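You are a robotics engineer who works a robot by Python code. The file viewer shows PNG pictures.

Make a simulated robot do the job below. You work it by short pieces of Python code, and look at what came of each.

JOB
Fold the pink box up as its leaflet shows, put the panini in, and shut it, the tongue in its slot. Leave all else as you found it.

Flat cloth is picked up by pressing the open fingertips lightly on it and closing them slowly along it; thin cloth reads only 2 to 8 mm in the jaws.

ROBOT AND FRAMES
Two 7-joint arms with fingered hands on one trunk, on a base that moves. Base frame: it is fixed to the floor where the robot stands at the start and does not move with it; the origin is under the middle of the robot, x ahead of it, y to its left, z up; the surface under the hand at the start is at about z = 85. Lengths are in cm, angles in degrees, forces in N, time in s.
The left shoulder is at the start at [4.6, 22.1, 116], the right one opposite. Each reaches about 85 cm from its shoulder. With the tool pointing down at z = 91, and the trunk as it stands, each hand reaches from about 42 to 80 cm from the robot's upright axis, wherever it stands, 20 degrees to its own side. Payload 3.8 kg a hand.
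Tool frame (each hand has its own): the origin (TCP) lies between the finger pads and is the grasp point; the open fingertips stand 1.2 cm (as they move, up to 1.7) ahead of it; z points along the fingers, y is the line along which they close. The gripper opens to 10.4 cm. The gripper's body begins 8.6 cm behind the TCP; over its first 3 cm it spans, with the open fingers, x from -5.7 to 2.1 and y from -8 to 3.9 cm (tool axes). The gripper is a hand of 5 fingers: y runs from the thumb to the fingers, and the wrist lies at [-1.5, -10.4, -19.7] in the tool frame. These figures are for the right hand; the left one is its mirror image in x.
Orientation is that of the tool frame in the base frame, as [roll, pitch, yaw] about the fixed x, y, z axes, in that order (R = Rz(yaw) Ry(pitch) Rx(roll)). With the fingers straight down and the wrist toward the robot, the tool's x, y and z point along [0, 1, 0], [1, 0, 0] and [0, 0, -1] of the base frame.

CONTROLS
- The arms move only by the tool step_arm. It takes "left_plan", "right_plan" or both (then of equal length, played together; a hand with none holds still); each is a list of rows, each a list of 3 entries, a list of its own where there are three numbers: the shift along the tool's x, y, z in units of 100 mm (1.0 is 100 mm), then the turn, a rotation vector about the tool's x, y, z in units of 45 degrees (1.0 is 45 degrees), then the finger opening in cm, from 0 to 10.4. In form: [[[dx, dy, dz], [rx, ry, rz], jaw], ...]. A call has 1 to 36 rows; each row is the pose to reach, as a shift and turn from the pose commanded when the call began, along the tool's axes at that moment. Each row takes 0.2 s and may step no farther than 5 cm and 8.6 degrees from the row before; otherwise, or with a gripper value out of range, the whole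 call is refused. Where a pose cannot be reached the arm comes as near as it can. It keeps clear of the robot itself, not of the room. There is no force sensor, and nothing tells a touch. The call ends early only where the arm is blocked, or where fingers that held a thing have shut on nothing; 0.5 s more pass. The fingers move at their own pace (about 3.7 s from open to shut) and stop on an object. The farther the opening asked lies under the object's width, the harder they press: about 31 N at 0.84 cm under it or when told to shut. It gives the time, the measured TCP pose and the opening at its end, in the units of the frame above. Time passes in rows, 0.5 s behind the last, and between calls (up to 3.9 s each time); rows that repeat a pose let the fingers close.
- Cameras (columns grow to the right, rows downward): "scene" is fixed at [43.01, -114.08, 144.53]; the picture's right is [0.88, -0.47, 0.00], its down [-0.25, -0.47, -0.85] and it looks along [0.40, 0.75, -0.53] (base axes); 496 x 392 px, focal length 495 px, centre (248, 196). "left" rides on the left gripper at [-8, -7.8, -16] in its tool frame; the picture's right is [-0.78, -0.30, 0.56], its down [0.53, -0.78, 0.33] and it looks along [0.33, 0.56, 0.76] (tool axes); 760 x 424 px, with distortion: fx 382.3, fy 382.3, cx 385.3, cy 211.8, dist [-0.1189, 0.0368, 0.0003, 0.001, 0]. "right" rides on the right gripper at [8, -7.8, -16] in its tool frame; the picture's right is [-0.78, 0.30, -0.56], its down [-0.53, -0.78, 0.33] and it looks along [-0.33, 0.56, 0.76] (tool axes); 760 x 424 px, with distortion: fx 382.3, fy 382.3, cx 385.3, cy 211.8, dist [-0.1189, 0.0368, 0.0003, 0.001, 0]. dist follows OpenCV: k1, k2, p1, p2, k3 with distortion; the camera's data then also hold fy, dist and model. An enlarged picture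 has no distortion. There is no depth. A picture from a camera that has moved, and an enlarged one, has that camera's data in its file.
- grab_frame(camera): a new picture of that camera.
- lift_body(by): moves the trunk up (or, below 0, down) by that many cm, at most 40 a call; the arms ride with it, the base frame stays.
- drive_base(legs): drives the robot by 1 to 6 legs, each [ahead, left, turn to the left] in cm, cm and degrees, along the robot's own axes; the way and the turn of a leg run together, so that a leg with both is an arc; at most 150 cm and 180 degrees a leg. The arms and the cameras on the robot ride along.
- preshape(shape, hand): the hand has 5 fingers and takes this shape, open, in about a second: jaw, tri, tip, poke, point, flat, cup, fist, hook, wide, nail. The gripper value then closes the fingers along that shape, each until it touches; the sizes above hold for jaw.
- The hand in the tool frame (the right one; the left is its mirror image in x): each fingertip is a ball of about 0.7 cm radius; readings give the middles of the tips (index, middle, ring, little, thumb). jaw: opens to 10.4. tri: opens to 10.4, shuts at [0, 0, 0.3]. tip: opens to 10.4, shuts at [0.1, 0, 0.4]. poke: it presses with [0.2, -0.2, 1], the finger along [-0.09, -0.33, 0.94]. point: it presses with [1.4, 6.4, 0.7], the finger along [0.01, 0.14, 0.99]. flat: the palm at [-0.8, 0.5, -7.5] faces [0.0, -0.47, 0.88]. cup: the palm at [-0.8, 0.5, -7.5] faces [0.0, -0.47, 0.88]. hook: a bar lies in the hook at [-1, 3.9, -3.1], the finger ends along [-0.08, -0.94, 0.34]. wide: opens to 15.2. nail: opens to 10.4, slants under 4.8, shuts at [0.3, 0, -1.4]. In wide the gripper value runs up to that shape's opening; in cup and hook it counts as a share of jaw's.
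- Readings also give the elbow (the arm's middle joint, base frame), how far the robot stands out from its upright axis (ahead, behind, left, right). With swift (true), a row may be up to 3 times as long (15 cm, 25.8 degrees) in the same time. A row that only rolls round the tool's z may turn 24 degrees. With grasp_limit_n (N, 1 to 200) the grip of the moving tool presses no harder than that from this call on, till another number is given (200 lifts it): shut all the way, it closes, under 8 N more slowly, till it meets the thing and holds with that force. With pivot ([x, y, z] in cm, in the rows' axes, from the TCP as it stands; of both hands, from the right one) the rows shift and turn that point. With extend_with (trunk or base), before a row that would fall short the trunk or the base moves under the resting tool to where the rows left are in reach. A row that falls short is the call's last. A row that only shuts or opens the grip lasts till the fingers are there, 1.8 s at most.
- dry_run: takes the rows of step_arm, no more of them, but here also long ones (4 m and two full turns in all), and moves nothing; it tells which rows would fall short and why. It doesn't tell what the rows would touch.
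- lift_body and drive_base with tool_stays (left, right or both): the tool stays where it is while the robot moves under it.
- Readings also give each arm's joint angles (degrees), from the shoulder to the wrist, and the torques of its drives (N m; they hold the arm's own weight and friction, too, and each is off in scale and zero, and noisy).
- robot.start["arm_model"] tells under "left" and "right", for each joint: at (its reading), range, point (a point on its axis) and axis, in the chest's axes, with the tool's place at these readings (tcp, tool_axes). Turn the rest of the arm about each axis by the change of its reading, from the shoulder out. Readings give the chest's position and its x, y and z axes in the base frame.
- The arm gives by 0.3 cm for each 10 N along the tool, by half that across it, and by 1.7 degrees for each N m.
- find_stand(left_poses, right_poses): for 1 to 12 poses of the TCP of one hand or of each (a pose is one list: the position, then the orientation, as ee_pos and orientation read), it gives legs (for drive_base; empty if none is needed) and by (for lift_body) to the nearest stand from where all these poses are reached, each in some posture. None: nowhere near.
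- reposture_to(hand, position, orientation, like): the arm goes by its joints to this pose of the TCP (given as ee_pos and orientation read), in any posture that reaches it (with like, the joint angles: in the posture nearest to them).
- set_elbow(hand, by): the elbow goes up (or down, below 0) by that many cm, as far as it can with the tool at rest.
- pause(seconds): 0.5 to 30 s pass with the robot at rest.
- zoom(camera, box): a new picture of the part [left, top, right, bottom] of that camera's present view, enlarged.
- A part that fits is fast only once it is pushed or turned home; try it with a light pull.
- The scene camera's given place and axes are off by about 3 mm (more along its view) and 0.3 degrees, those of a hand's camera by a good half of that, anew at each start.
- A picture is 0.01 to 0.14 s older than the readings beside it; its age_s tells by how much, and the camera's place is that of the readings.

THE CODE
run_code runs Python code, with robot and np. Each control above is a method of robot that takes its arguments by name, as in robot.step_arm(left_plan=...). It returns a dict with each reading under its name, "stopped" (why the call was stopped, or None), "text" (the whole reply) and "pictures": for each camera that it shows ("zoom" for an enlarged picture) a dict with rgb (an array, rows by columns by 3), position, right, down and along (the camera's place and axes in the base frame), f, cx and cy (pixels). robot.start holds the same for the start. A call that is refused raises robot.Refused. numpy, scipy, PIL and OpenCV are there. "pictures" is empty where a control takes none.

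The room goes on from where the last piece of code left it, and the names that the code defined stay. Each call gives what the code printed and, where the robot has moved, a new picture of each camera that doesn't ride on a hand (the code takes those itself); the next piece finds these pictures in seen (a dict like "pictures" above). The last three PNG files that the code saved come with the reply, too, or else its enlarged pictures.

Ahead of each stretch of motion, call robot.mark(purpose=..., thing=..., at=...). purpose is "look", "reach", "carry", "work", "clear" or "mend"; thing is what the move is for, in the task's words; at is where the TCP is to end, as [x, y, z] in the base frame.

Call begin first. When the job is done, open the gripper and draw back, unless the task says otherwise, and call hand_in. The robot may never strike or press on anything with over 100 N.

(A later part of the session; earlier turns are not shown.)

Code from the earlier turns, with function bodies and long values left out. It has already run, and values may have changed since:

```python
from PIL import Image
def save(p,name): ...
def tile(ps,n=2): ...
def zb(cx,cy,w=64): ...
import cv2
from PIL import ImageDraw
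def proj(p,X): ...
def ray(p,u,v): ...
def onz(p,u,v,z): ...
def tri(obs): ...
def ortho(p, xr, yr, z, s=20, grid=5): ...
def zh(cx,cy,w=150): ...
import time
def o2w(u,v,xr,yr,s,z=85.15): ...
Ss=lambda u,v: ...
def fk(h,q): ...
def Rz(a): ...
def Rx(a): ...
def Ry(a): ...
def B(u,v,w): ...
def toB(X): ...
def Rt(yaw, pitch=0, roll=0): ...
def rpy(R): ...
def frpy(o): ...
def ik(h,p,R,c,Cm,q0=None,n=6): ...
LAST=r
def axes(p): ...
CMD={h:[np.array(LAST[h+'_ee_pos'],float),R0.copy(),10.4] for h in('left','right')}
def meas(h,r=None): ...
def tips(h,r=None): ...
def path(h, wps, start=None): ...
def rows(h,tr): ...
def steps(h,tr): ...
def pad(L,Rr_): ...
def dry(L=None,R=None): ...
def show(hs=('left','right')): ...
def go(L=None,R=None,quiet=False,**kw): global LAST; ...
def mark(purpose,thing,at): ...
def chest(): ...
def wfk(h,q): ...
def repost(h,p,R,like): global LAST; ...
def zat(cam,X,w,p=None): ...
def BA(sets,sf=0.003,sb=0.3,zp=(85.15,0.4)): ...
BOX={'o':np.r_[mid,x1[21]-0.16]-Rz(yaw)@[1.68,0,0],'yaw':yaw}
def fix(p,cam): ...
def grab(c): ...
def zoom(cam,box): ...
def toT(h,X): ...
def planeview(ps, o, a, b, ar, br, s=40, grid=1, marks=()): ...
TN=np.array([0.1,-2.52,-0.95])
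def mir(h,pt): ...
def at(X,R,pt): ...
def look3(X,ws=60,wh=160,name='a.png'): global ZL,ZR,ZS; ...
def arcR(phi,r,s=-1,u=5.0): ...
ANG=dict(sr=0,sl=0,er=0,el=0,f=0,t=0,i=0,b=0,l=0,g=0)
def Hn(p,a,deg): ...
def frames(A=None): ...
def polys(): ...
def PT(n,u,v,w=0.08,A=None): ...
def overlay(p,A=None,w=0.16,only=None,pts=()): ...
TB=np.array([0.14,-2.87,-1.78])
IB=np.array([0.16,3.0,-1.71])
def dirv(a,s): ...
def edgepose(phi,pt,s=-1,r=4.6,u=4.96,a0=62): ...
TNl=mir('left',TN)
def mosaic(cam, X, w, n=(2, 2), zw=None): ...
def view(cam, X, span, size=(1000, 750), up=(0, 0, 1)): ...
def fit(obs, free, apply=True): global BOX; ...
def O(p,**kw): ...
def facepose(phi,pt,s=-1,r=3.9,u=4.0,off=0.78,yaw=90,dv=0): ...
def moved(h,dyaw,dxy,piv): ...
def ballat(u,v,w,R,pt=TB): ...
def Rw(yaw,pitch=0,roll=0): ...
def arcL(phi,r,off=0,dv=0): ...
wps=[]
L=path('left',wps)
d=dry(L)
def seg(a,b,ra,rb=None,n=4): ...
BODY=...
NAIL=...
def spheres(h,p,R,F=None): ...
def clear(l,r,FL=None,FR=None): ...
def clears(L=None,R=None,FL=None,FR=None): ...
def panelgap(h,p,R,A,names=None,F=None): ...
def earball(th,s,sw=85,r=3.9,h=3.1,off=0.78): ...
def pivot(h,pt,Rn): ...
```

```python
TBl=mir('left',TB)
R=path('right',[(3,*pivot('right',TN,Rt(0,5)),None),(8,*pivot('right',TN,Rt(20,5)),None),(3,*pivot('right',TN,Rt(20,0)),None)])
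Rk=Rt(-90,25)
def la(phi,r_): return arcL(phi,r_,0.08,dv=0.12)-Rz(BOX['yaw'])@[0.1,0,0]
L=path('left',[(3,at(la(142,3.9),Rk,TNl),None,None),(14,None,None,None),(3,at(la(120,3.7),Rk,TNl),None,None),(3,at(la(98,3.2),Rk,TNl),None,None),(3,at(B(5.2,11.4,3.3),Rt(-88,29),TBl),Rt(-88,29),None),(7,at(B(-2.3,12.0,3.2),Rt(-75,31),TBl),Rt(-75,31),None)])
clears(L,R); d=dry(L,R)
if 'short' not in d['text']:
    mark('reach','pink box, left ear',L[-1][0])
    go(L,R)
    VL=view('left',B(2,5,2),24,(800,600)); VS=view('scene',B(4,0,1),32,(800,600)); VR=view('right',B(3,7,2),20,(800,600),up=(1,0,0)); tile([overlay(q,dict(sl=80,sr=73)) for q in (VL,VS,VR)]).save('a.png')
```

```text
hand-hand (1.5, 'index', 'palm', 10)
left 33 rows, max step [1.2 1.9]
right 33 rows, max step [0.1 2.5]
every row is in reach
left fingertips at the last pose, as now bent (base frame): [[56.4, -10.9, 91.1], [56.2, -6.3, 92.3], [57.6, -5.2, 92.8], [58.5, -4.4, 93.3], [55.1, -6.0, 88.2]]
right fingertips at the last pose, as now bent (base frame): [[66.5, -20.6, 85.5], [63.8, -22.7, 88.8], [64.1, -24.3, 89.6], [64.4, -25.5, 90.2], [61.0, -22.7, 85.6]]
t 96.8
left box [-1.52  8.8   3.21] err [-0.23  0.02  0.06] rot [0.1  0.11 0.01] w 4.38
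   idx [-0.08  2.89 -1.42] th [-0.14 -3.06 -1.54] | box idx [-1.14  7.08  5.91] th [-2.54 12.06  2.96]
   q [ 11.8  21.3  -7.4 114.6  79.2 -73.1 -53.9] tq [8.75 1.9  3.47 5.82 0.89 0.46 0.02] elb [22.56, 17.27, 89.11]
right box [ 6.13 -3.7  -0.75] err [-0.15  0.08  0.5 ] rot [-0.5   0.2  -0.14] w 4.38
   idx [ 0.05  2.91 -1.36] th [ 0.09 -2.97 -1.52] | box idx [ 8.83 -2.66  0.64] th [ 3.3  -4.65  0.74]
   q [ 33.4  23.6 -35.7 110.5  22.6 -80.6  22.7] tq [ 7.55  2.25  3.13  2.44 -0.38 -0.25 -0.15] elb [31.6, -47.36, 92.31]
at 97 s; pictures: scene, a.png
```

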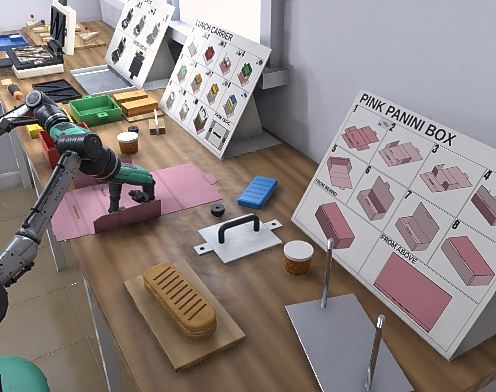

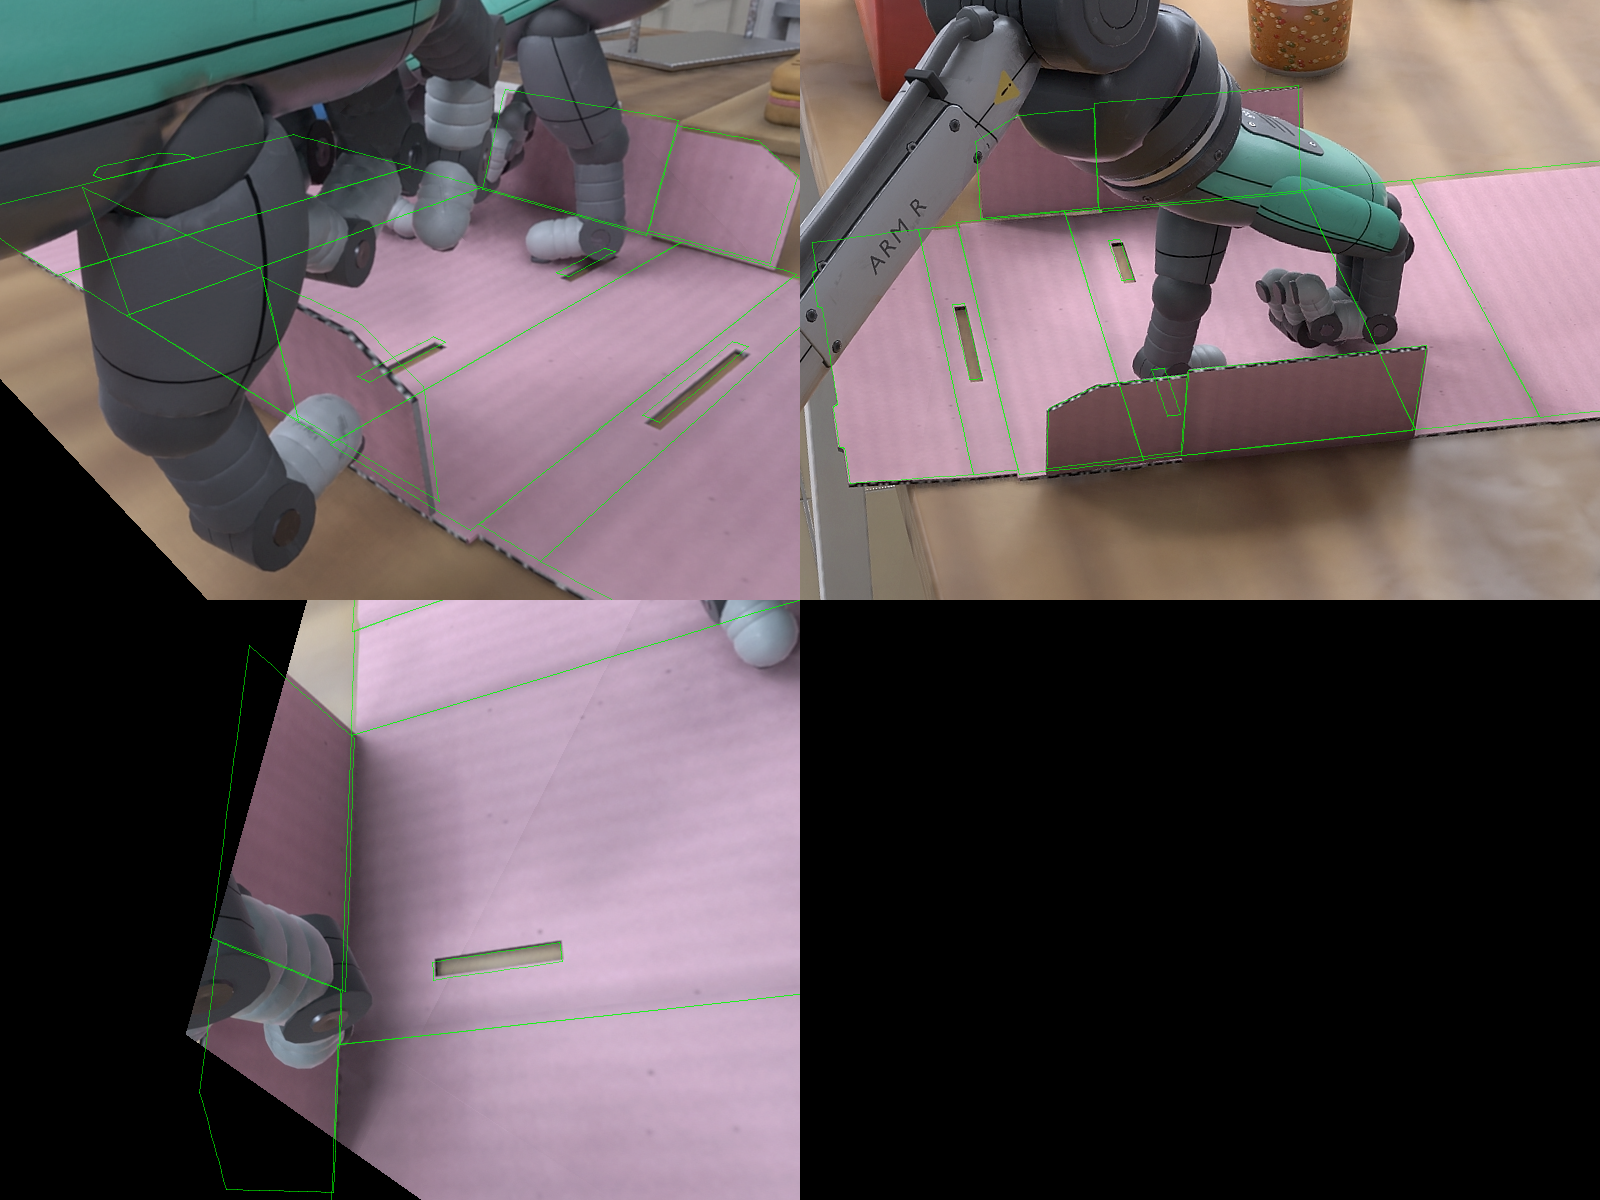

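```python
ANG.update(sl=79,sr=72.5,er=0)
dvl=Rz(BOX['yaw'])@[0,0.12,0]
EAR=((0,72,86),(20,67,90),(40,62,90),(60,56,88),(80,50,86),(100,45,83),(120,40,80),(138,36,78))
L=path('left',[(2,at(earball(th,1,sw,h=3.0)+dvl,Rt(-yw,31),TBl),Rt(-yw,31),None) for th,yw,sw in EAR])
clears(L); d=dry(L)
if 'short' not in d['text']:
    mark('work','pink box, left ear',L[-1][0])
    go(L)
    VL=view('left',B(2,6,2),20,(800,600)); VS=view('scene',B(4,0,1),32,(800,600)); VR=view('right',B(3,7,2),20,(800,600),up=(1,0,0)); tile([overlay(q,dict(sl=78,el=138)) for q in (VL,VS,VR)]).save('a.png')
```

```text
hand-hand (2.2, 'palm', 'cam', 6)
left 16 rows, max step [0.9 3. ]
every row is in reach
left fingertips at the last pose, as now bent (base frame): [[65.4, -13.7, 91.6], [62.3, -10.3, 92.7], [62.7, -8.6, 93.3], [62.9, -7.4, 93.8], [61.3, -10.7, 88.7]]
t 101.3
left box [6.64 5.24 3.55] err [-0.   -0.07 -0.08] rot [ 0.1  -0.25  0.03] w 4.36
   idx [-0.08  2.89 -1.42] th [-0.18 -3.02 -1.55] | box idx [8.01 4.15 6.25] th [3.8  7.09 3.33]
   q [ 10.8  11.8 -19.  119.3  26.5 -51.3 -11.7] tq [ 8.12 -0.41  2.65  7.26  0.11  0.94  0.06] elb [21.78, 12.23, 87.32]
right box [ 6.15 -3.74 -0.74] err [-0.13  0.04  0.51] rot [-0.5   0.2  -0.14] w 4.46
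   idx [ 0.05  2.91 -1.36] th [ 0.09 -2.97 -1.52] | box idx [ 8.85 -2.7   0.65] th [ 3.32 -4.69  0.75]
   q [ 33.4  23.6 -35.7 110.4  22.6 -80.5  22.6] tq [ 7.89  1.66  2.64  2.61 -0.3  -0.43 -0.08] elb [31.56, -47.36, 92.46]
at 101 s; pictures: scene, a.png
```

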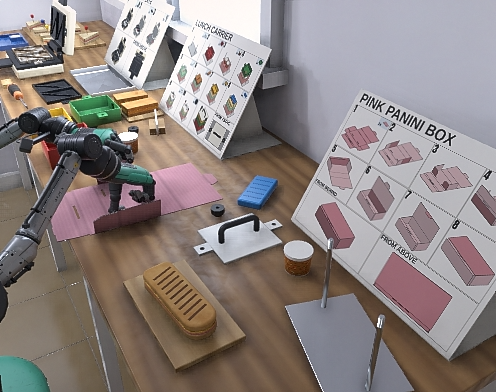

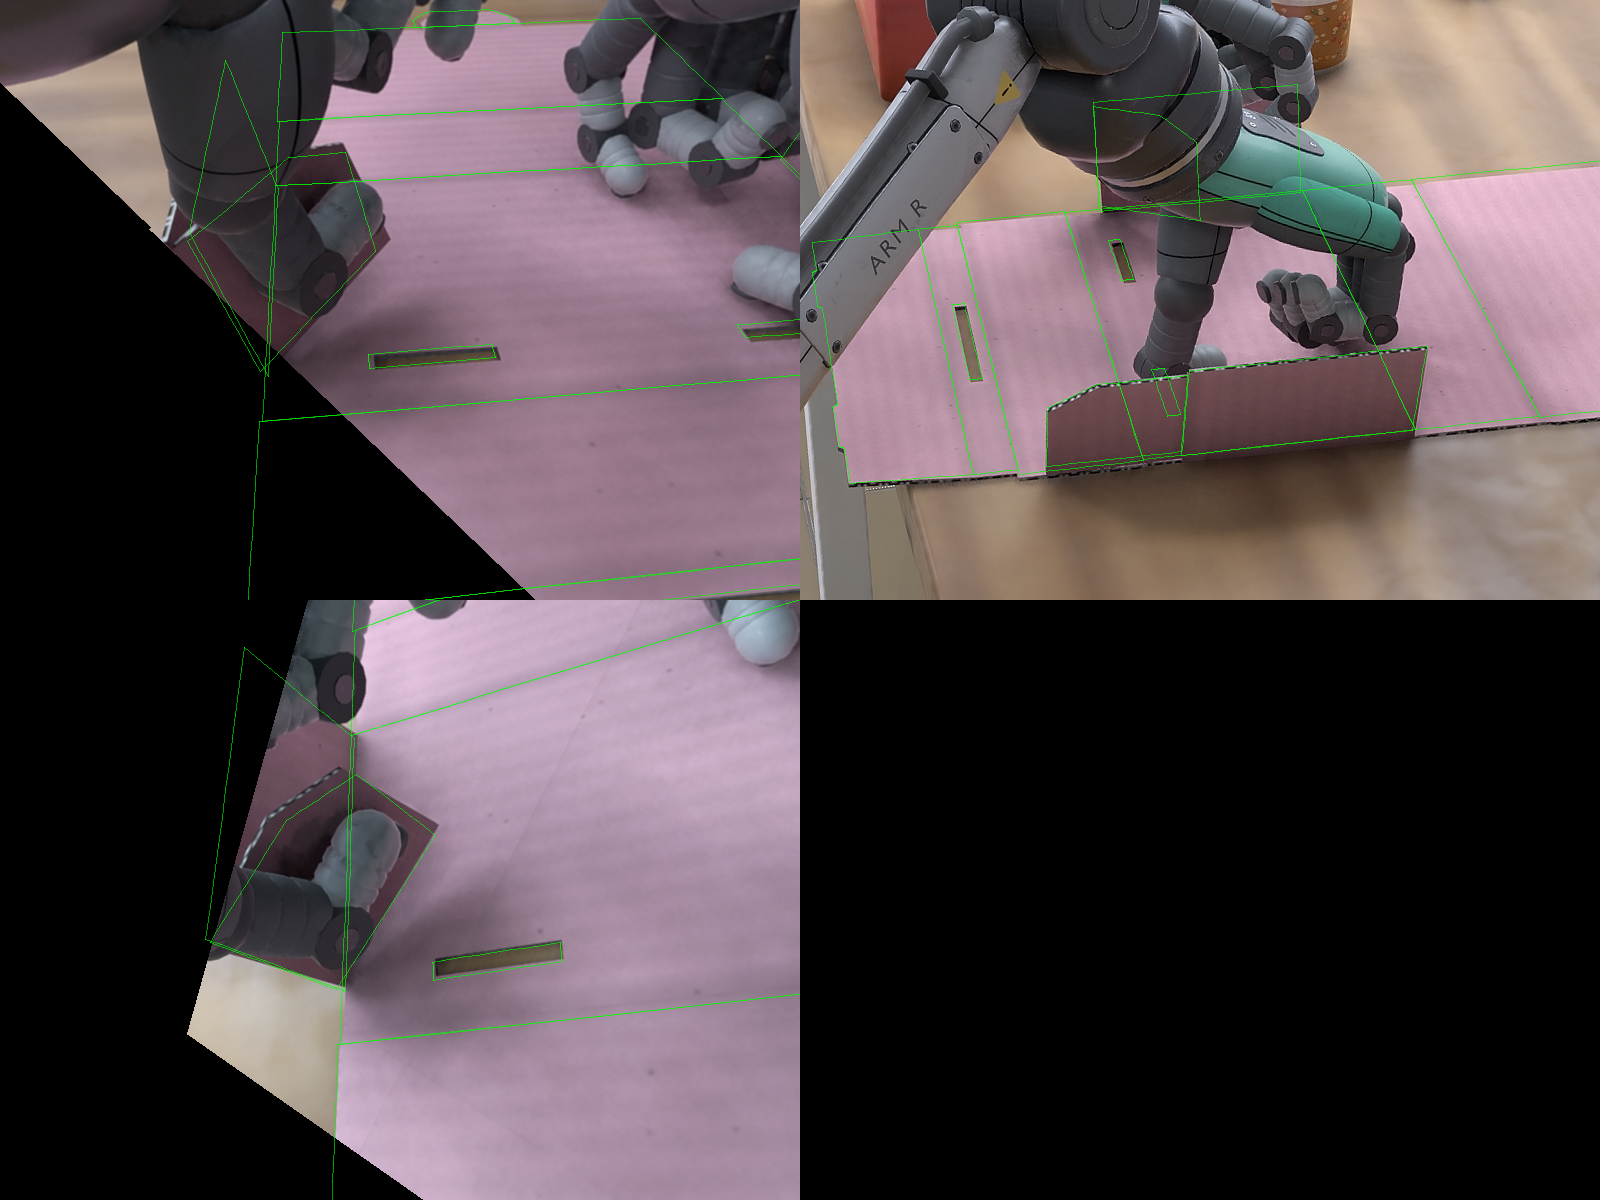

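```python
from scipy.optimize import minimize
def fing(j):
    d=(4.4-j)/2; tb=TB+[0,d,0]; ib=IB-[0,d,0]; ip=tb+[0,-2.27,-0.95]; dip=ib+[0,1.6,-0.5]; m=np.array([3.0,-8.2])
    v=dip[1:]-m; D=np.linalg.norm(v); a=(4.24**2-2.62**2+D*D)/(2*D); hh=np.sqrt(4.24**2-a*a); pip=m+a*v/D+hh*np.array([v[1],-v[0]])/D; pip=np.r_[0.4,pip]
    F=dict(NAIL); F['thumb']=seg((0.1,-4.6+d*0.55,-6.8),ip,1.0,0.95); F['tdist']=seg(ip,tb,0.75,0.7)+[(0.1,-2.6+d,-1.15,0.2)]
    F['index']=seg((0.9,3.0,-8.2),pip,0.9,0.85)+seg(pip,dip,0.8,0.7)+seg(dip,ib,0.7)+[(0.1,2.7-d,-1.18,0.2)]
    return F,dict(tb=tb,ib=ib,ip=ip,dip=dip,pip=pip)
def caps2d(x,w,pt,j):
    # capsules (a,b,r,mu) in the (u,w) plane, thumb ball at (x,w)
    _,K=fing(j); c,s=np.cos(np.radians(pt)),np.sin(np.radians(pt))
    def m(p): y,z=p[1]-K['tb'][1],-(p[2]-K['tb'][2]); return [x+c*y-s*z,w+s*y+c*z]
    tb,ib=K['tb'],K['ib']
    Cs=[(tb,K['ip'],.72,1),(K['ip'],(0,-4.2,-6.8),.95,1),(tb+[0,.3,.72],tb+[0,-.6,.6],.1,0),(ib,K['dip'],.7,1),(ib+[0,-.3,.66],ib+[0,.6,.55],.1,0),(K['dip'],K['pip'],.75,1),(K['pip'],(0,3,-8.2),.85,1),
        ((0,3.1,-3.6),(0,.4,-3.45),.72,1),((0,.4,-3.45),(0,-.46,-4.4),.7,1),((0,-.46,-4.4),(0,-.96,-5.6),.7,1)]
    return np.array([m(np.array(a))+m(np.array(b))+[r,k] for a,b,r,k in Cs])
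LEN=np.array([4.64,1.66,4.68]); SS=[np.linspace(0,1,n) for n in(24,10,24)]
def chain(q):
    a=np.radians(np.cumsum(q)); d=np.c_[-np.cos(a),np.sin(a)]*LEN[:,None]; P=np.vstack([[0,0.08],[0,0.08]+np.cumsum(d,0)])
    return P,np.vstack([P[k]+SS[k][:,None]*d[k] for k in range(3)])
def gaps(X,Cp):
    a=Cp[:,None,:2];ab=Cp[:,None,2:4]-a; t=np.clip(((X-a)*ab).sum(-1)/(ab*ab).sum(-1),0,1); v=X-(a+t[...,None]*ab); d=np.linalg.norm(v,axis=-1)
    i=d.argmin(1); k=np.arange(len(Cp)); return d[k,i]-Cp[:,4]-0.08,i,t[k,i],v[k,i]/np.maximum(d[k,i],1e-9)[:,None]
def sim(way,mu=(0.35,0.8),q=(0,0,0),q0=(0,0,0),ratio=0.5,k=2.7,ds=0.12,fmax=106):
    q=np.array(q,float); q0=np.array(q0,float); out=[]; way=np.array(way,float); Kc=25.
    EARC=np.array([[1.35,0.3,1.35,4.5,0.1,0]]); Cp=np.vstack([caps2d(*way[0]),EARC])
    for a,b in zip(way,way[1:]):
        n=int(max(np.linalg.norm(b[:2]-a[:2])+abs(b[2]-a[2])*0.1+abs(b[3]-a[3]),ds)/ds)
        for s in np.linspace(0,1,n+1)[1:]:
            Cn=np.vstack([caps2d(*(a+(b-a)*s)),EARC]); X0=chain(q)[1]; g,i,t,nr=gaps(X0,Cp); N=Kc*np.maximum(-g,0)*np.where(Cp[:,5]>0,mu[1],mu[0]); tg=np.c_[-nr[:,1],nr[:,0]]
            dC=(Cn[:,:2]-Cp[:,:2])*(1-t[:,None])+(Cn[:,2:4]-Cp[:,2:4])*t[:,None]
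            def E(z):
                P,X=chain(z); g=gaps(X,Cn)[0]; sl=((X[i]-X0[i]-dC)*tg).sum(1)
                return .5*k*(np.radians(z-q0)**2).sum()+.5*Kc*(np.minimum(g,0)**2).sum()+(N*np.sqrt(sl**2+1e-4)).sum()+0.08*X[:,1].mean()+k*0.06*np.sqrt(np.radians(z-q)**2+1e-5).sum()+0.05*max(z[0]-fmax,0)**2+0.05*min(z[0],0)**2+2e-4*((z-q)**2).sum()
            q=minimize(E,q,method='L-BFGS-B',bounds=[(v-8,v+8) for v in q],options=dict(maxiter=25)).x; q0=np.maximum(q0,ratio*q-4); Cp=Cn
        out.append((b,q.copy(),Cp.copy(),Kc*np.maximum(-gaps(chain(q)[1],Cp)[0],0)))
    return out
def drawsim(outs,name,s=15):
    n=len(outs[0]); cols=5; W,H=23*s,17*s; I=Image.new('RGB',(cols*W,((n+cols-1)//cols)*H),'white'); D=ImageDraw.Draw(I)
    for k in range(n):
        T=lambda p:((k%cols)*W+(p[0]+14)*s,(k//cols)*H+(14.5-p[1])*s)
        D.line([T((-9.2,0)),T((9,0))],fill='brown')
        for c in outs[0][k][2]:
            for t in np.linspace(0,1,8):
                p=T(c[:2]*(1-t)+c[2:4]*t); r=c[4]*s; D.ellipse([p[0]-r,p[1]-r,p[0]+r,p[1]+r],fill=(170,170,170))
        for o,col in zip(outs,['red','blue','green']): D.line([T(p) for p in chain(o[k][1])[0]],fill=col,width=2)
        D.text(T((-13,14)),str(outs[0][k][0])+'\n'+'\n'.join(str(np.round(o[k][1])) for o in outs),fill='black')
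    I.save(name)
way=[(-10.3,-0.9,25,4.4),(-10.2,1,25,4.4),(-8.7,4.8,27,4.4),(-6,7.7,30,4.4),(-2.5,9,30,4.4),(1.2,8.9,30,4.4),(-5,9.5,35,4.4),(-12,8.5,35,2.5),(-12,3.2,35,2.5),(-8,3.3,35,2.5),(-5,3.4,35,2.5),(-2.5,3.5,35,2.5),(-0.4,3.6,35,2.5),(-0.5,3.7,18,3),(-0.6,3.8,0,3),(-0.7,3.8,0,1.7)]
t0=time.time(); outs=[sim(way),sim(way,mu=(0.2,0.3)),sim(way,mu=(1,1.2))]; print(time.time()-t0); drawsim(outs,'a.png')
```

```text
12.875190258026123
at 101 s; pictures: a.png
```

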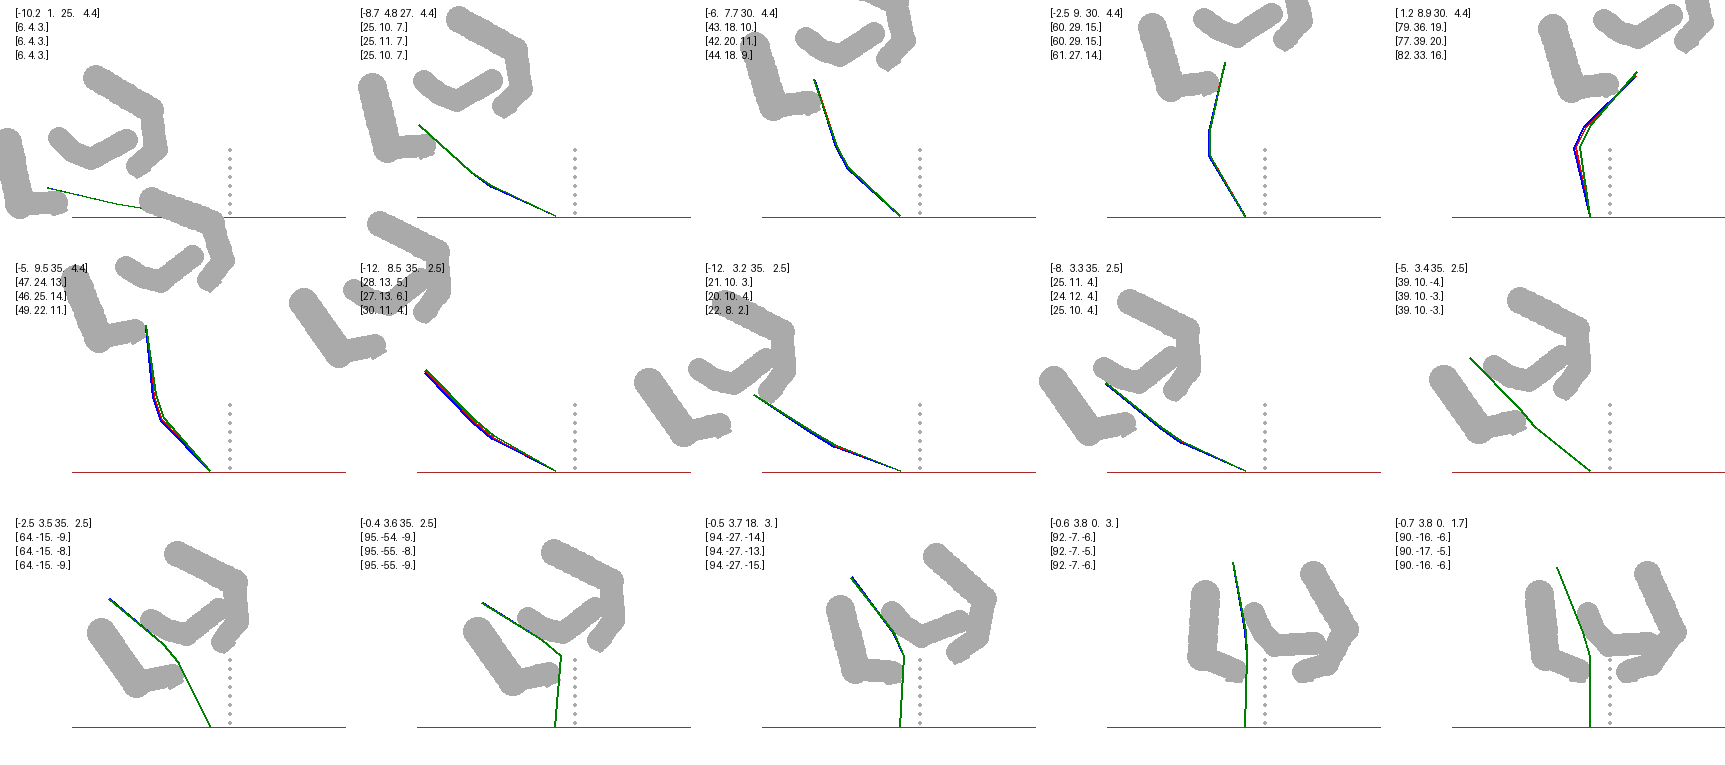

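```python
way=[(-10.3,-0.9,25,4.4),(-10.2,1,25,4.4),(-6.3,7.3,30,4.4),(-2.5,8.8,30,4.4),(1.2,8.4,30,4.4),(4.3,7.0,30,4.4),(-3,10.5,32,3.5),(-10.5,8.5,32,2.0),(-10.5,3.4,32,2.0),(-7.5,3.4,35,2.0),(-5,3.4,35,2.0),(-2.5,3.5,35,2.2),(-0.4,3.6,35,2.5),(-0.5,3.7,18,2.8),(-0.6,3.8,0,2.6),(-0.7,3.8,0,1.7)]
outs=[sim(way),sim(way,mu=(0.2,0.3)),sim(way,mu=(1,1.2))]; drawsim(outs,'a.png')
for o in outs[0]: print(o[0],np.round(o[3],1))
c,Cm=chest()
for back in (0,6,9):
    print('back',back)
    for x,w,pt,j in [(-10.3,-0.9,25,4.4),(-10.5,8.5,32,2.0),(-10.5,3.4,32,2.0),(-0.7,3.8,0,1.7)]:
        R_=Rt(0,pt); e,q=ik('right',at(B(x,-5,w),R_,fing(j)[1]['tb']),R_,c-[back,0,0],Cm,[10,30,-40,120,-10,-70,40],1); print('  ',round(e,2),np.round(q),wfk('right',q)[2][5]-c)
    R_=Rt(-90); e,q=ik('left',B(9,3.2,-1),R_,c-[back,0,0],Cm,LAST['left_joint angles'],1); print('  L',round(e,2),np.round(q))
```

```text
[-10.2   1.   25.    4.4] [0.1 0.  0.  0.  0.  0.  0.  0.  0.  0.  0. ]
[-6.3  7.3 30.   4.4] [0.2 0.  0.  0.  0.  0.  0.  0.  0.  0.  0. ]
[-2.5  8.8 30.   4.4] [0.  0.  0.2 0.  0.  0.  0.  0.  0.  0.  0. ]
[ 1.2  8.4 30.   4.4] [0.  0.  0.3 0.  0.  0.  0.  0.  0.  0.  0. ]
[ 4.3  7.  30.   4.4] [0.  0.  0.4 0.  0.  0.  0.  0.  0.  0.  0. ]
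[-3.  10.5 32.   3.5] [0. 0. 0. 0. 0. 0. 0. 0. 0. 0. 0.]
[-10.5   8.5  32.    2. ] [0. 0. 0. 0. 0. 0. 0. 0. 0. 0. 0.]
[-10.5   3.4  32.    2. ] [0.  0.  0.  0.5 0.  0.6 0.  0.  0.  0.  0. ]
[-7.5  3.4 35.   2. ] [0.  0.  0.  0.  0.  0.5 0.  0.  0.  0.  0. ]
[-5.   3.4 35.   2. ] [0.  0.  0.  0.  1.3 0.  0.  0.  0.  0.  0. ]
[-2.5  3.5 35.   2.2] [15.3  0.   2.1  0.   0.9  0.   0.   0.   0.   0.   0.6]
[-0.4  3.6 35.   2.5] [0.  0.  0.9 0.1 0.1 0.  0.  0.  0.  0.  0. ]
[-0.5  3.7 18.   2.8] [0.6 0.  0.  0.  0.5 0.  0.  0.  0.  0.  0. ]
[-0.6  3.8  0.   2.6] [0.3 0.  0.  0.1 0.6 0.  0.  0.  0.  0.  0.3]
[-0.7  3.8  0.   1.7] [3.9 0.  0.  2.1 0.  0.  0.  0.8 0.3 0.  0. ]
back 0
   0.0 [ -4.  32. -44. 140. -36. -71.  56.] [ 19.44  -9.68 -18.89]
   3.9 [ 23.  33. -68. 142. -43. -96.  64.] [ 17.95  -5.1  -14.3 ]
   1.38 [  6.  38. -58. 142. -47. -79.  67.] [ 17.02  -8.39 -18.28]
   0.0 [ 25.  18. -33. 125.   4. -99.  37.] [34.56 -9.62 -9.3 ]
  L 0.0 [ 49.   5. -27.  74.  56. -91. -58.]
back 6
   0.0 [  4.  28. -40. 132. -28. -69.  52.] [ 25.44  -9.69 -18.89]
   0.64 [ 13.  30. -45. 142. -29. -80.  52.] [ 23.13  -9.09 -12.24]
   0.0 [  2.  29. -42. 138. -35. -68.  54.] [ 22.74  -9.7  -17.08]
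   0.0 [ 33.  15. -32. 112.   7. -94.  35.] [40.56 -9.62 -9.3 ]
  L 0.0 [ 61.  -2. -22.  49.  51. -88. -69.]
back 9
   0.0 [  9.  26. -39. 127. -24. -68.  50.] [ 28.44  -9.69 -18.89]
   0.0 [ 12.  26. -39. 139. -26. -75.  46.] [ 25.74  -9.7  -11.98]
   0.0 [  6.  27. -40. 134. -31. -67.  52.] [ 25.74  -9.7  -17.08]
   0.0 [ 37.  14. -32. 105.   8. -91.  33.] [43.56 -9.62 -9.3 ]
  L 0.01 [ 73.  -7. -15.  25.  47. -82. -79.]
at 101 s; pictures: a.png
```

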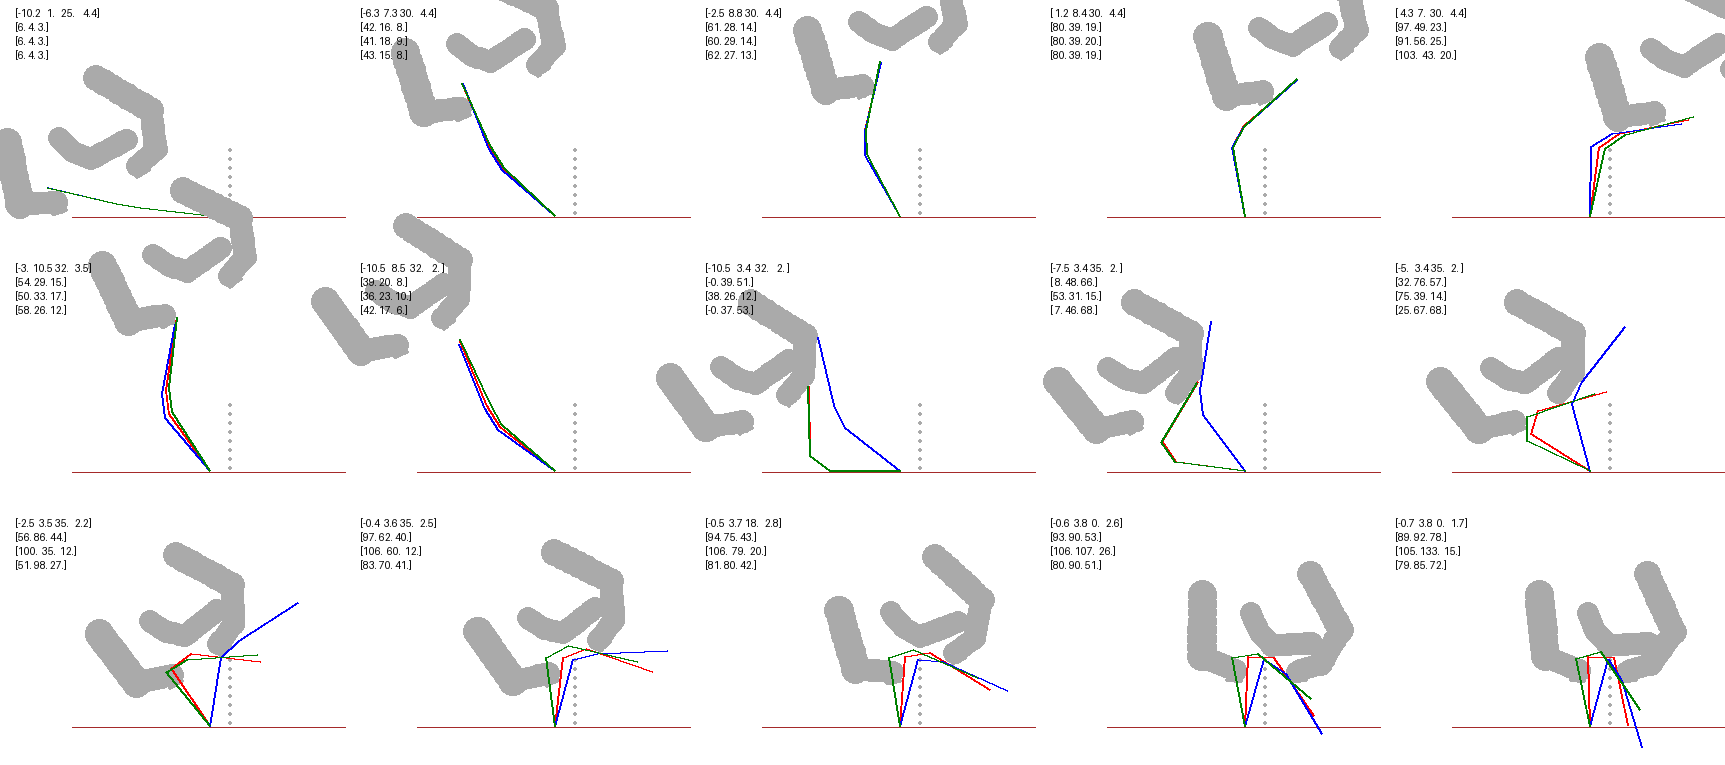

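```python
def ix(x,w,pt,j):
    d=j+1.47; return (x-d*np.cos(np.radians(pt)),w-d*np.sin(np.radians(pt)),pt,j)
way=[(-10.3,-0.9,20,4.4),(-10.2,1,20,4.4),(-6.3,7.3,15,4.4),(-2.5,8.8,15,4.4),(1.0,8.2,25,4.0),(3.2,6.9,22,2.4),(3.0,6.4,2,1.2),ix(4.6,6.1,-8,1.6),ix(4.0,6.0,-8,3.0),ix(3.6,6.0,-3,4.6),ix(3.6,6.0,20,4.6),(-0.7,3.8,20,4.2),(-0.7,3.7,8,3.8),(-0.7,3.7,0,3.0),(-0.75,3.8,-3,2.3),(-0.75,3.8,-3,1.7)]
outs=[sim(way),sim(way,mu=(0.1,0.3)),sim(way,mu=(1,1.2))]; drawsim(outs,'a.png')
for o in outs[0]: print(o[0],np.round(o[3],1))
```

```text
[-10.2   1.   20.    4.4] [0.1 0.  0.  0.  0.  0.  0.  0.  0.  0.  0. ]
[-6.3  7.3 15.   4.4] [0.2 0.  0.  0.  0.  0.  0.  0.  0.  0.  0. ]
[-2.5  8.8 15.   4.4] [0.2 0.  0.  0.  0.  0.  0.  0.  0.  0.  0. ]
[ 1.   8.2 25.   4. ] [0.  0.  0.3 0.  0.  0.  0.  0.  0.  0.  0. ]
[ 3.2  6.9 22.   2.4] [0.  0.  0.5 0.  0.  0.  0.  0.  0.  0.  0. ]
[3.  6.4 2.  1.2] [0.  0.  0.4 0.  0.  0.  0.  0.  0.  0.  0. ]
[ 1.56  6.53 -8.    1.6 ] [0.  0.  0.2 0.2 0.  0.  0.  0.  0.  0.  0. ]
[-0.43  6.62 -8.    3.  ] [0.  0.  0.6 0.  0.  0.  0.  0.  0.  0.  0. ]
[-2.46  6.32 -3.    4.6 ] [0.  0.  0.6 0.  0.  0.  0.  0.  0.  0.  0. ]
[-2.1   3.92 20.    4.6 ] [0. 0. 1. 0. 0. 0. 0. 0. 0. 0. 0.]
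[-0.7  3.8 20.   4.2] [0.  0.5 0.5 0.  0.  0.  0.  0.  0.  0.  0.2]
[-0.7  3.7  8.   3.8] [0.  0.  0.7 0.  0.  0.  0.  0.  0.  0.  0. ]
[-0.7  3.7  0.   3. ] [0.  0.  0.6 0.  0.  0.  0.  0.  0.  0.  0. ]
[-0.75  3.8  -3.    2.3 ] [0.  0.  0.6 0.  0.  0.  0.  0.  0.  0.  0. ]
[-0.75  3.8  -3.    1.7 ] [0.  0.  0.6 0.  0.  0.  0.  0.  0.  0.  0. ]
at 101 s; pictures: a.png
```

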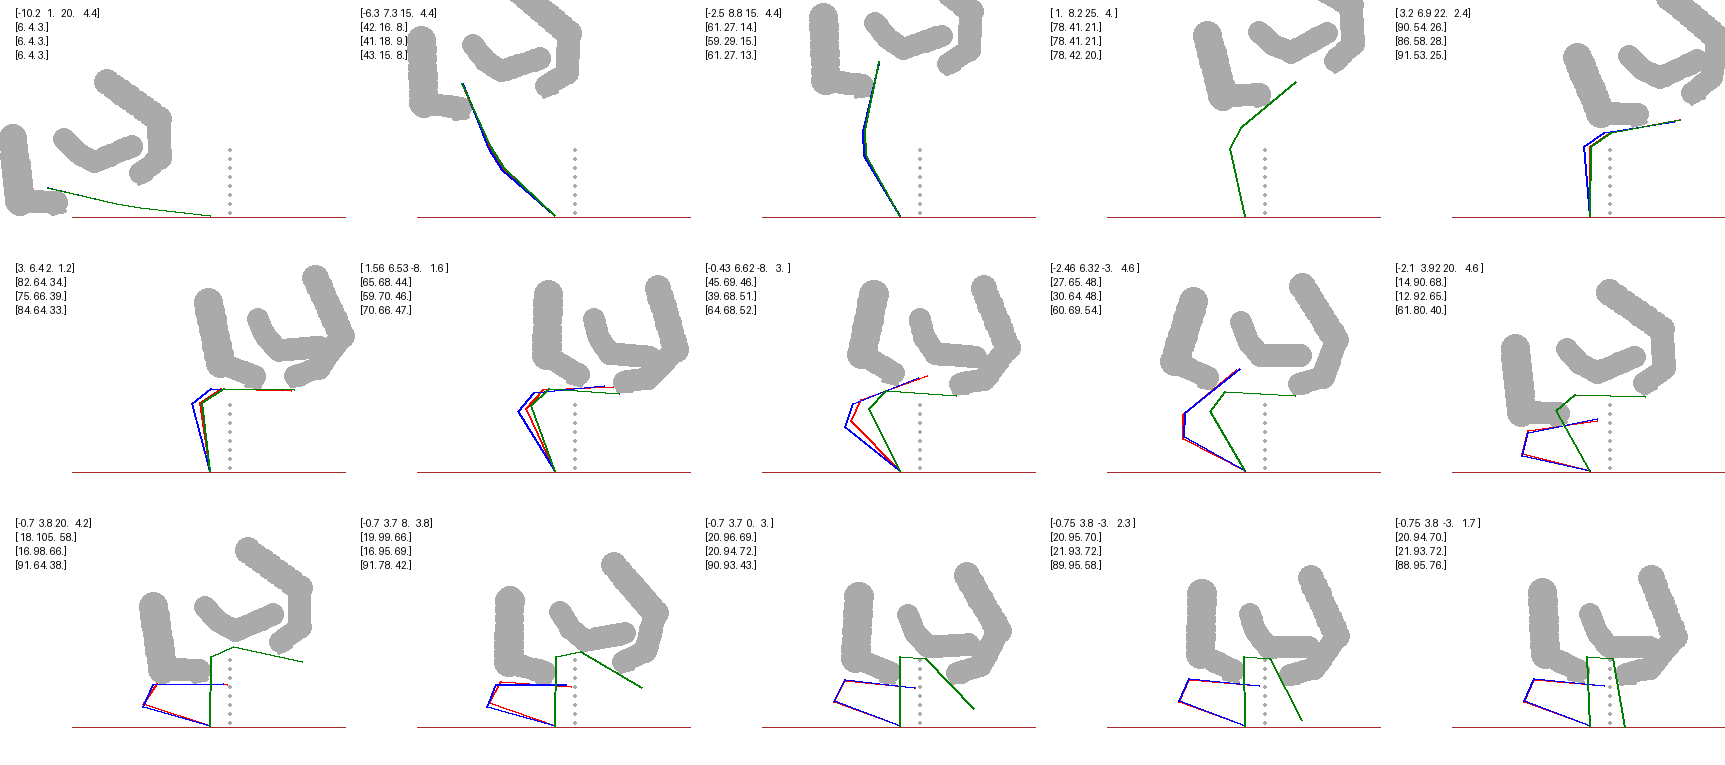

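```python
way=[(-10.3,-0.9,20,4.4),(-10.2,1,20,4.4),(-6.3,7.3,15,4.4),(-2.5,8.8,15,3.6),(1.0,8.2,25,2.2),(2.6,6.9,25,1.2),ix(4.0,6.6,2,1.2),ix(3.3,6.3,-15,1.2),ix(3.2,6.2,-12,4.6),ix(3.2,6.2,0,4.7),ix(3.2,6.2,25,4.7),(-0.7,3.6,22,4.2),(-0.7,3.7,8,3.8),(-0.7,3.7,0,3.0),(-0.75,3.8,-3,2.3),(-0.75,3.8,-3,1.6)]
outs=[sim(way),sim(way,mu=(0.1,0.3)),sim(way,mu=(1,1.2))]; drawsim(outs,'a.png')
for o in outs[0]: print(o[0],np.round(o[3],1))
```

```text
[-10.2   1.   20.    4.4] [0.1 0.  0.  0.  0.  0.  0.  0.  0.  0.  0. ]
[-6.3  7.3 15.   4.4] [0.2 0.  0.  0.  0.  0.  0.  0.  0.  0.  0. ]
[-2.5  8.8 15.   3.6] [0.2 0.  0.  0.  0.  0.  0.  0.  0.  0.  0. ]
[ 1.   8.2 25.   2.2] [0.  0.  0.3 0.  0.  0.  0.  0.  0.  0.  0. ]
[ 2.6  6.9 25.   1.2] [0.  0.  0.5 0.  0.  0.  0.  0.  0.  0.  0. ]
[1.33 6.51 2.   1.2 ] [0.  0.  0.  0.  0.3 0.  0.  0.  0.  0.  0. ]
[  0.72   6.99 -15.     1.2 ] [0.  0.  0.  0.  0.3 0.  0.  0.  0.  0.  0. ]
[ -2.74   7.46 -12.     4.6 ] [0.  0.  0.  0.  0.3 0.  0.  0.  0.  0.  0. ]
[-2.97  6.2   0.    4.7 ] [0.  0.  0.  0.  0.3 0.  0.  0.  0.  0.  0. ]
[-2.39  3.59 25.    4.7 ] [0.  0.  0.  0.  0.2 0.  0.  0.  0.  0.  0. ]
[-0.7  3.6 22.   4.2] [0.6 0.  0.  0.  0.1 0.  0.  0.  0.  0.  0. ]
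[-0.7  3.7  8.   3.8] [0.5 0.  0.  0.  0.4 0.  0.  0.3 0.  0.  0. ]
[-0.7  3.7  0.   3. ] [1.2 0.  0.  0.  0.4 0.  0.  0.9 0.4 0.  1. ]
[-0.75  3.8  -3.    2.3 ] [1.5 0.  0.  1.  0.5 0.  0.  0.4 0.  0.  1.4]
[-0.75  3.8  -3.    1.6 ] [4.5 0.  0.  1.9 0.  0.  0.  1.4 0.9 0.  1.3]
at 101 s; pictures: a.png
```

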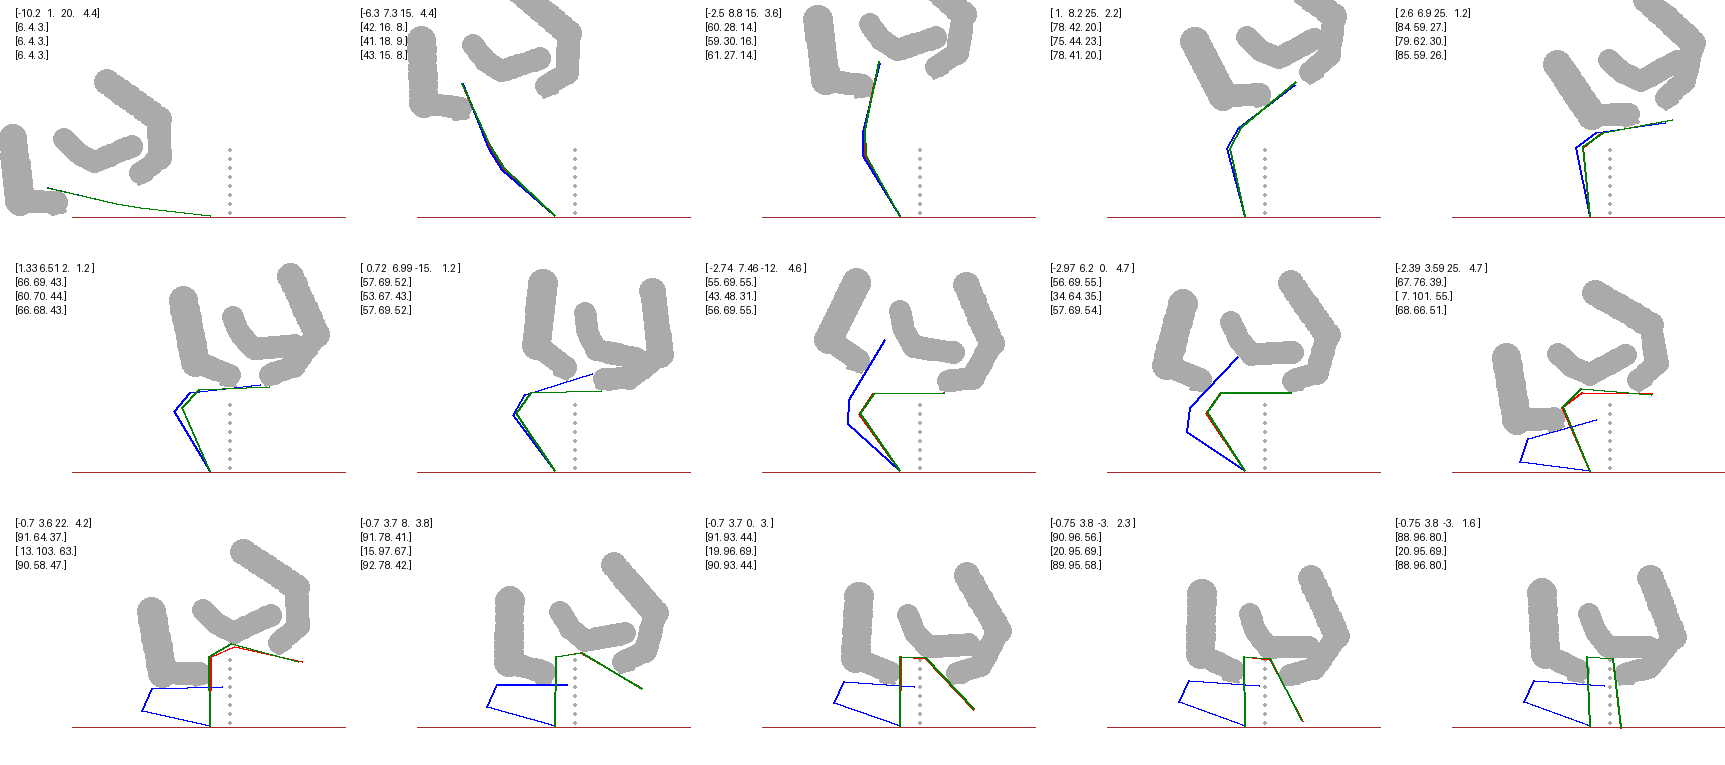

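```python
way=[(-10.3,-0.9,20,4.4),(-10.2,1,20,4.4),(-6.3,7.2,15,4.4),(-2.5,8.4,15,4.4),(0.8,7.8,30,4.4),(2.6,6.8,27,3.2),(2.9,6.6,12,0.2),ix(4.7,6.3,-16,0.2),ix(4.7,6.3,-12,4.7),ix(4.7,6.3,0,4.7),ix(4.3,6.2,23,4.7),(-0.7,3.6,22,4.2),(-0.7,3.7,8,3.8),(-0.7,3.7,0,3.0),(-0.75,3.8,-3,2.3),(-0.75,3.8,-3,1.6)]
outs=[sim(way),sim(way,mu=(0.1,0.3)),sim(way,mu=(1,1.2))]; drawsim(outs,'a.png')
```

```text
at 101 s; pictures: a.png
```

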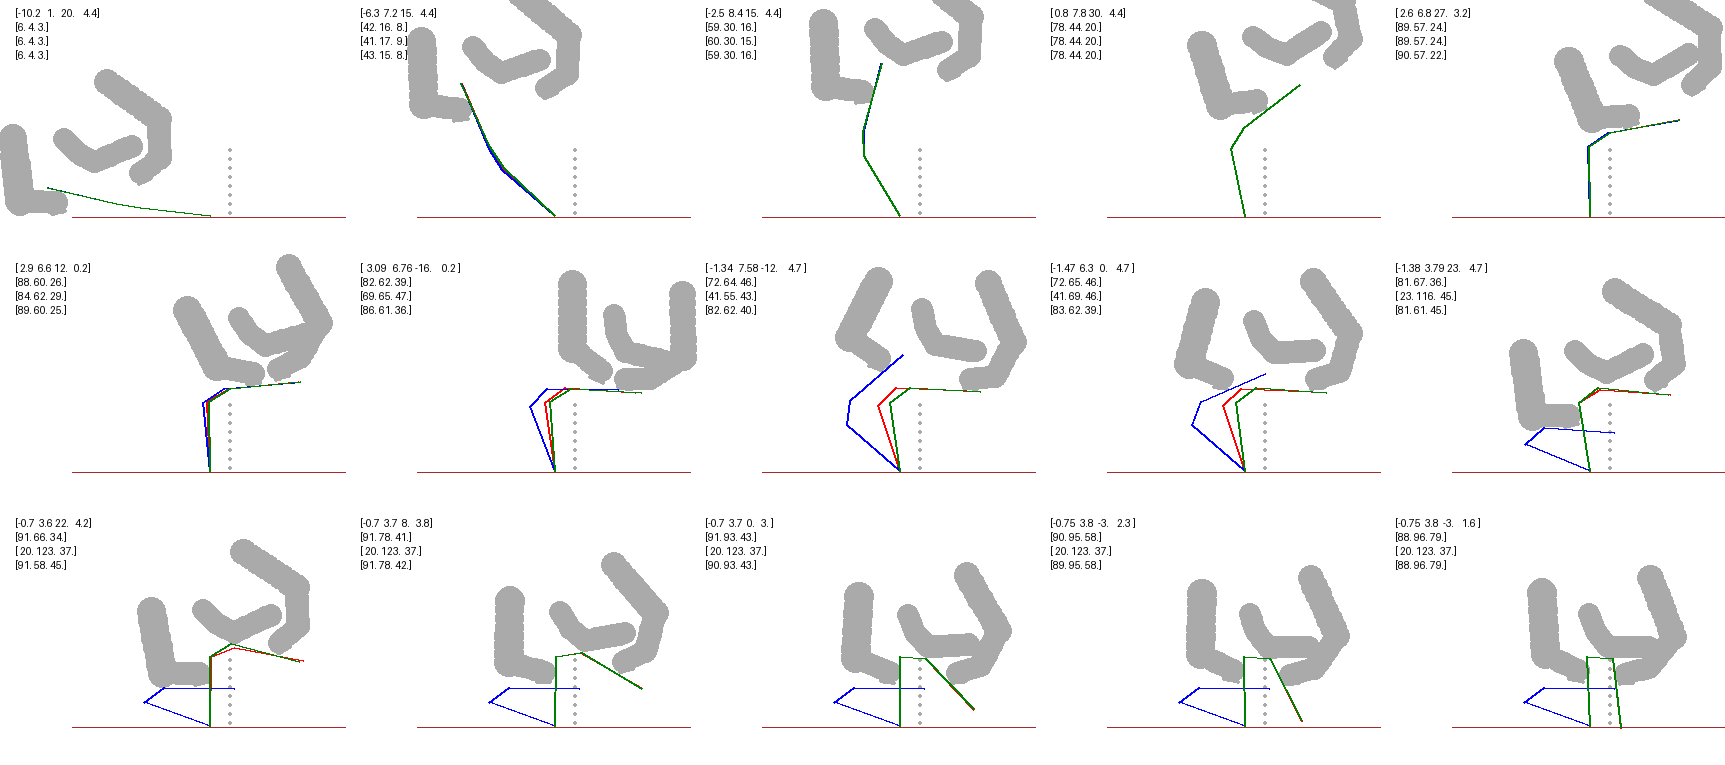

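```python
def el_(th,yw,sw,dz=0): return at(earball(th,1,sw,h=3.0)+dvl+[0,0,dz],Rt(-yw,31),TBl),Rt(-yw,31),None
RH=Rt(-90,0,-8); MID=np.array([0,0,-0.96])
L=path('left',[(2,*el_(142,36,77)),(9,None,None,None),(3,*el_(112,42,78)),(3,*el_(82,50,79)),(3,*el_(78,55,79,3.3)),(9,at(B(9.0,3.2,5.8),RH,MID),RH,None),(5,at(B(9.0,3.1,0.9),RH,MID),None,None),(2,at(B(9.0,3.1,-0.2),RH,MID),None,None)])
Re=Rt(72,31)
R=path('right',[(17,None,None,None),(4,ballat(3.0,-6.5,6.8,Rt(25,5)),Rt(25,5),None),(9,ballat(-2.3,-12.6,6.8,Re),Re,None),(5,ballat(-2.3,-12.4,3.0,Re),None,None)])
clears(L,R); d=dry(L,R)
A=dict(sl=78,el=80,sr=72.5,er=0)
print(min((panelgap('left',p,r,A,['sl','el','sr','er'])[0],i) for i,(p,r,j) in enumerate(L) if i>19),min((panelgap('right',p,r,A,['sl','el','sr','er'])[0],i) for i,(p,r,j) in enumerate(R)))
if 'short' not in d['text']:
    mark('reach','pink box, right ear',R[-1][0])
    go(L,R)
    VL=view('left',B(2,3,2),30,(800,600),up=(1,0,0)); VS=view('scene',B(4,0,1),32,(800,600)); VR=view('right',B(1,-2,2),24,(800,600)); tile([overlay(q,A) for q in (VL,VS,VR)]).save('a.png')
```

```text
hand-hand (2.4, 'index', 'index', 23)
left 36 rows, max step [1.3 5.4]
right 36 rows, max step [2.  5.9]
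every row is in reach
left fingertips at the last pose, as now bent (base frame): [[66.4, -17.7, 85.5], [67.8, -14.4, 88.7], [69.5, -14.1, 89.2], [70.7, -13.9, 89.8], [66.4, -11.9, 85.6]]
right fingertips at the last pose, as now bent (base frame): [[56.9, -25.5, 91.0], [56.5, -30.1, 92.1], [57.8, -31.2, 92.6], [58.8, -32.0, 93.1], [55.4, -30.4, 88.0]]
((0.57, 'sl', 'thumb'), 35) ((0.81, 'er', 'tdist'), 32)
t 109.2
left box [ 8.88  3.17 -0.75] err [0.01 0.07 0.4 ] rot [-0.01  0.3  -0.05] w 4.43
   idx [-0.08  2.89 -1.42] th [-0.09 -3.03 -1.6 ] | box idx [8.99 0.28 0.67] th [9.   6.2  0.85]
   q [ 59.4  11.3 -42.1  63.9  73.8 -86.2 -54. ] tq [11.58 -0.13  3.07  3.58  0.15  0.02  0.  ] elb [41.44, 10.85, 100.15]
right box [-1.07 -9.15  2.97] err [0.06 0.09 0.02] rot [-0.2  -0.11 -0.01] w 4.37
   idx [ 0.05  2.91 -1.36] th [ 0.09 -2.97 -1.52] | box idx [-0.56 -7.43  5.64] th [ -2.18 -12.28   2.73]
   q [  9.9  40.1  -8.1 112.9  96.4 -62.  -58.4] tq [8.16 5.57 5.05 5.29 0.87 0.53 0.06] elb [20.96, -55.97, 93.38]
at 109 s; pictures: scene, a.png
```

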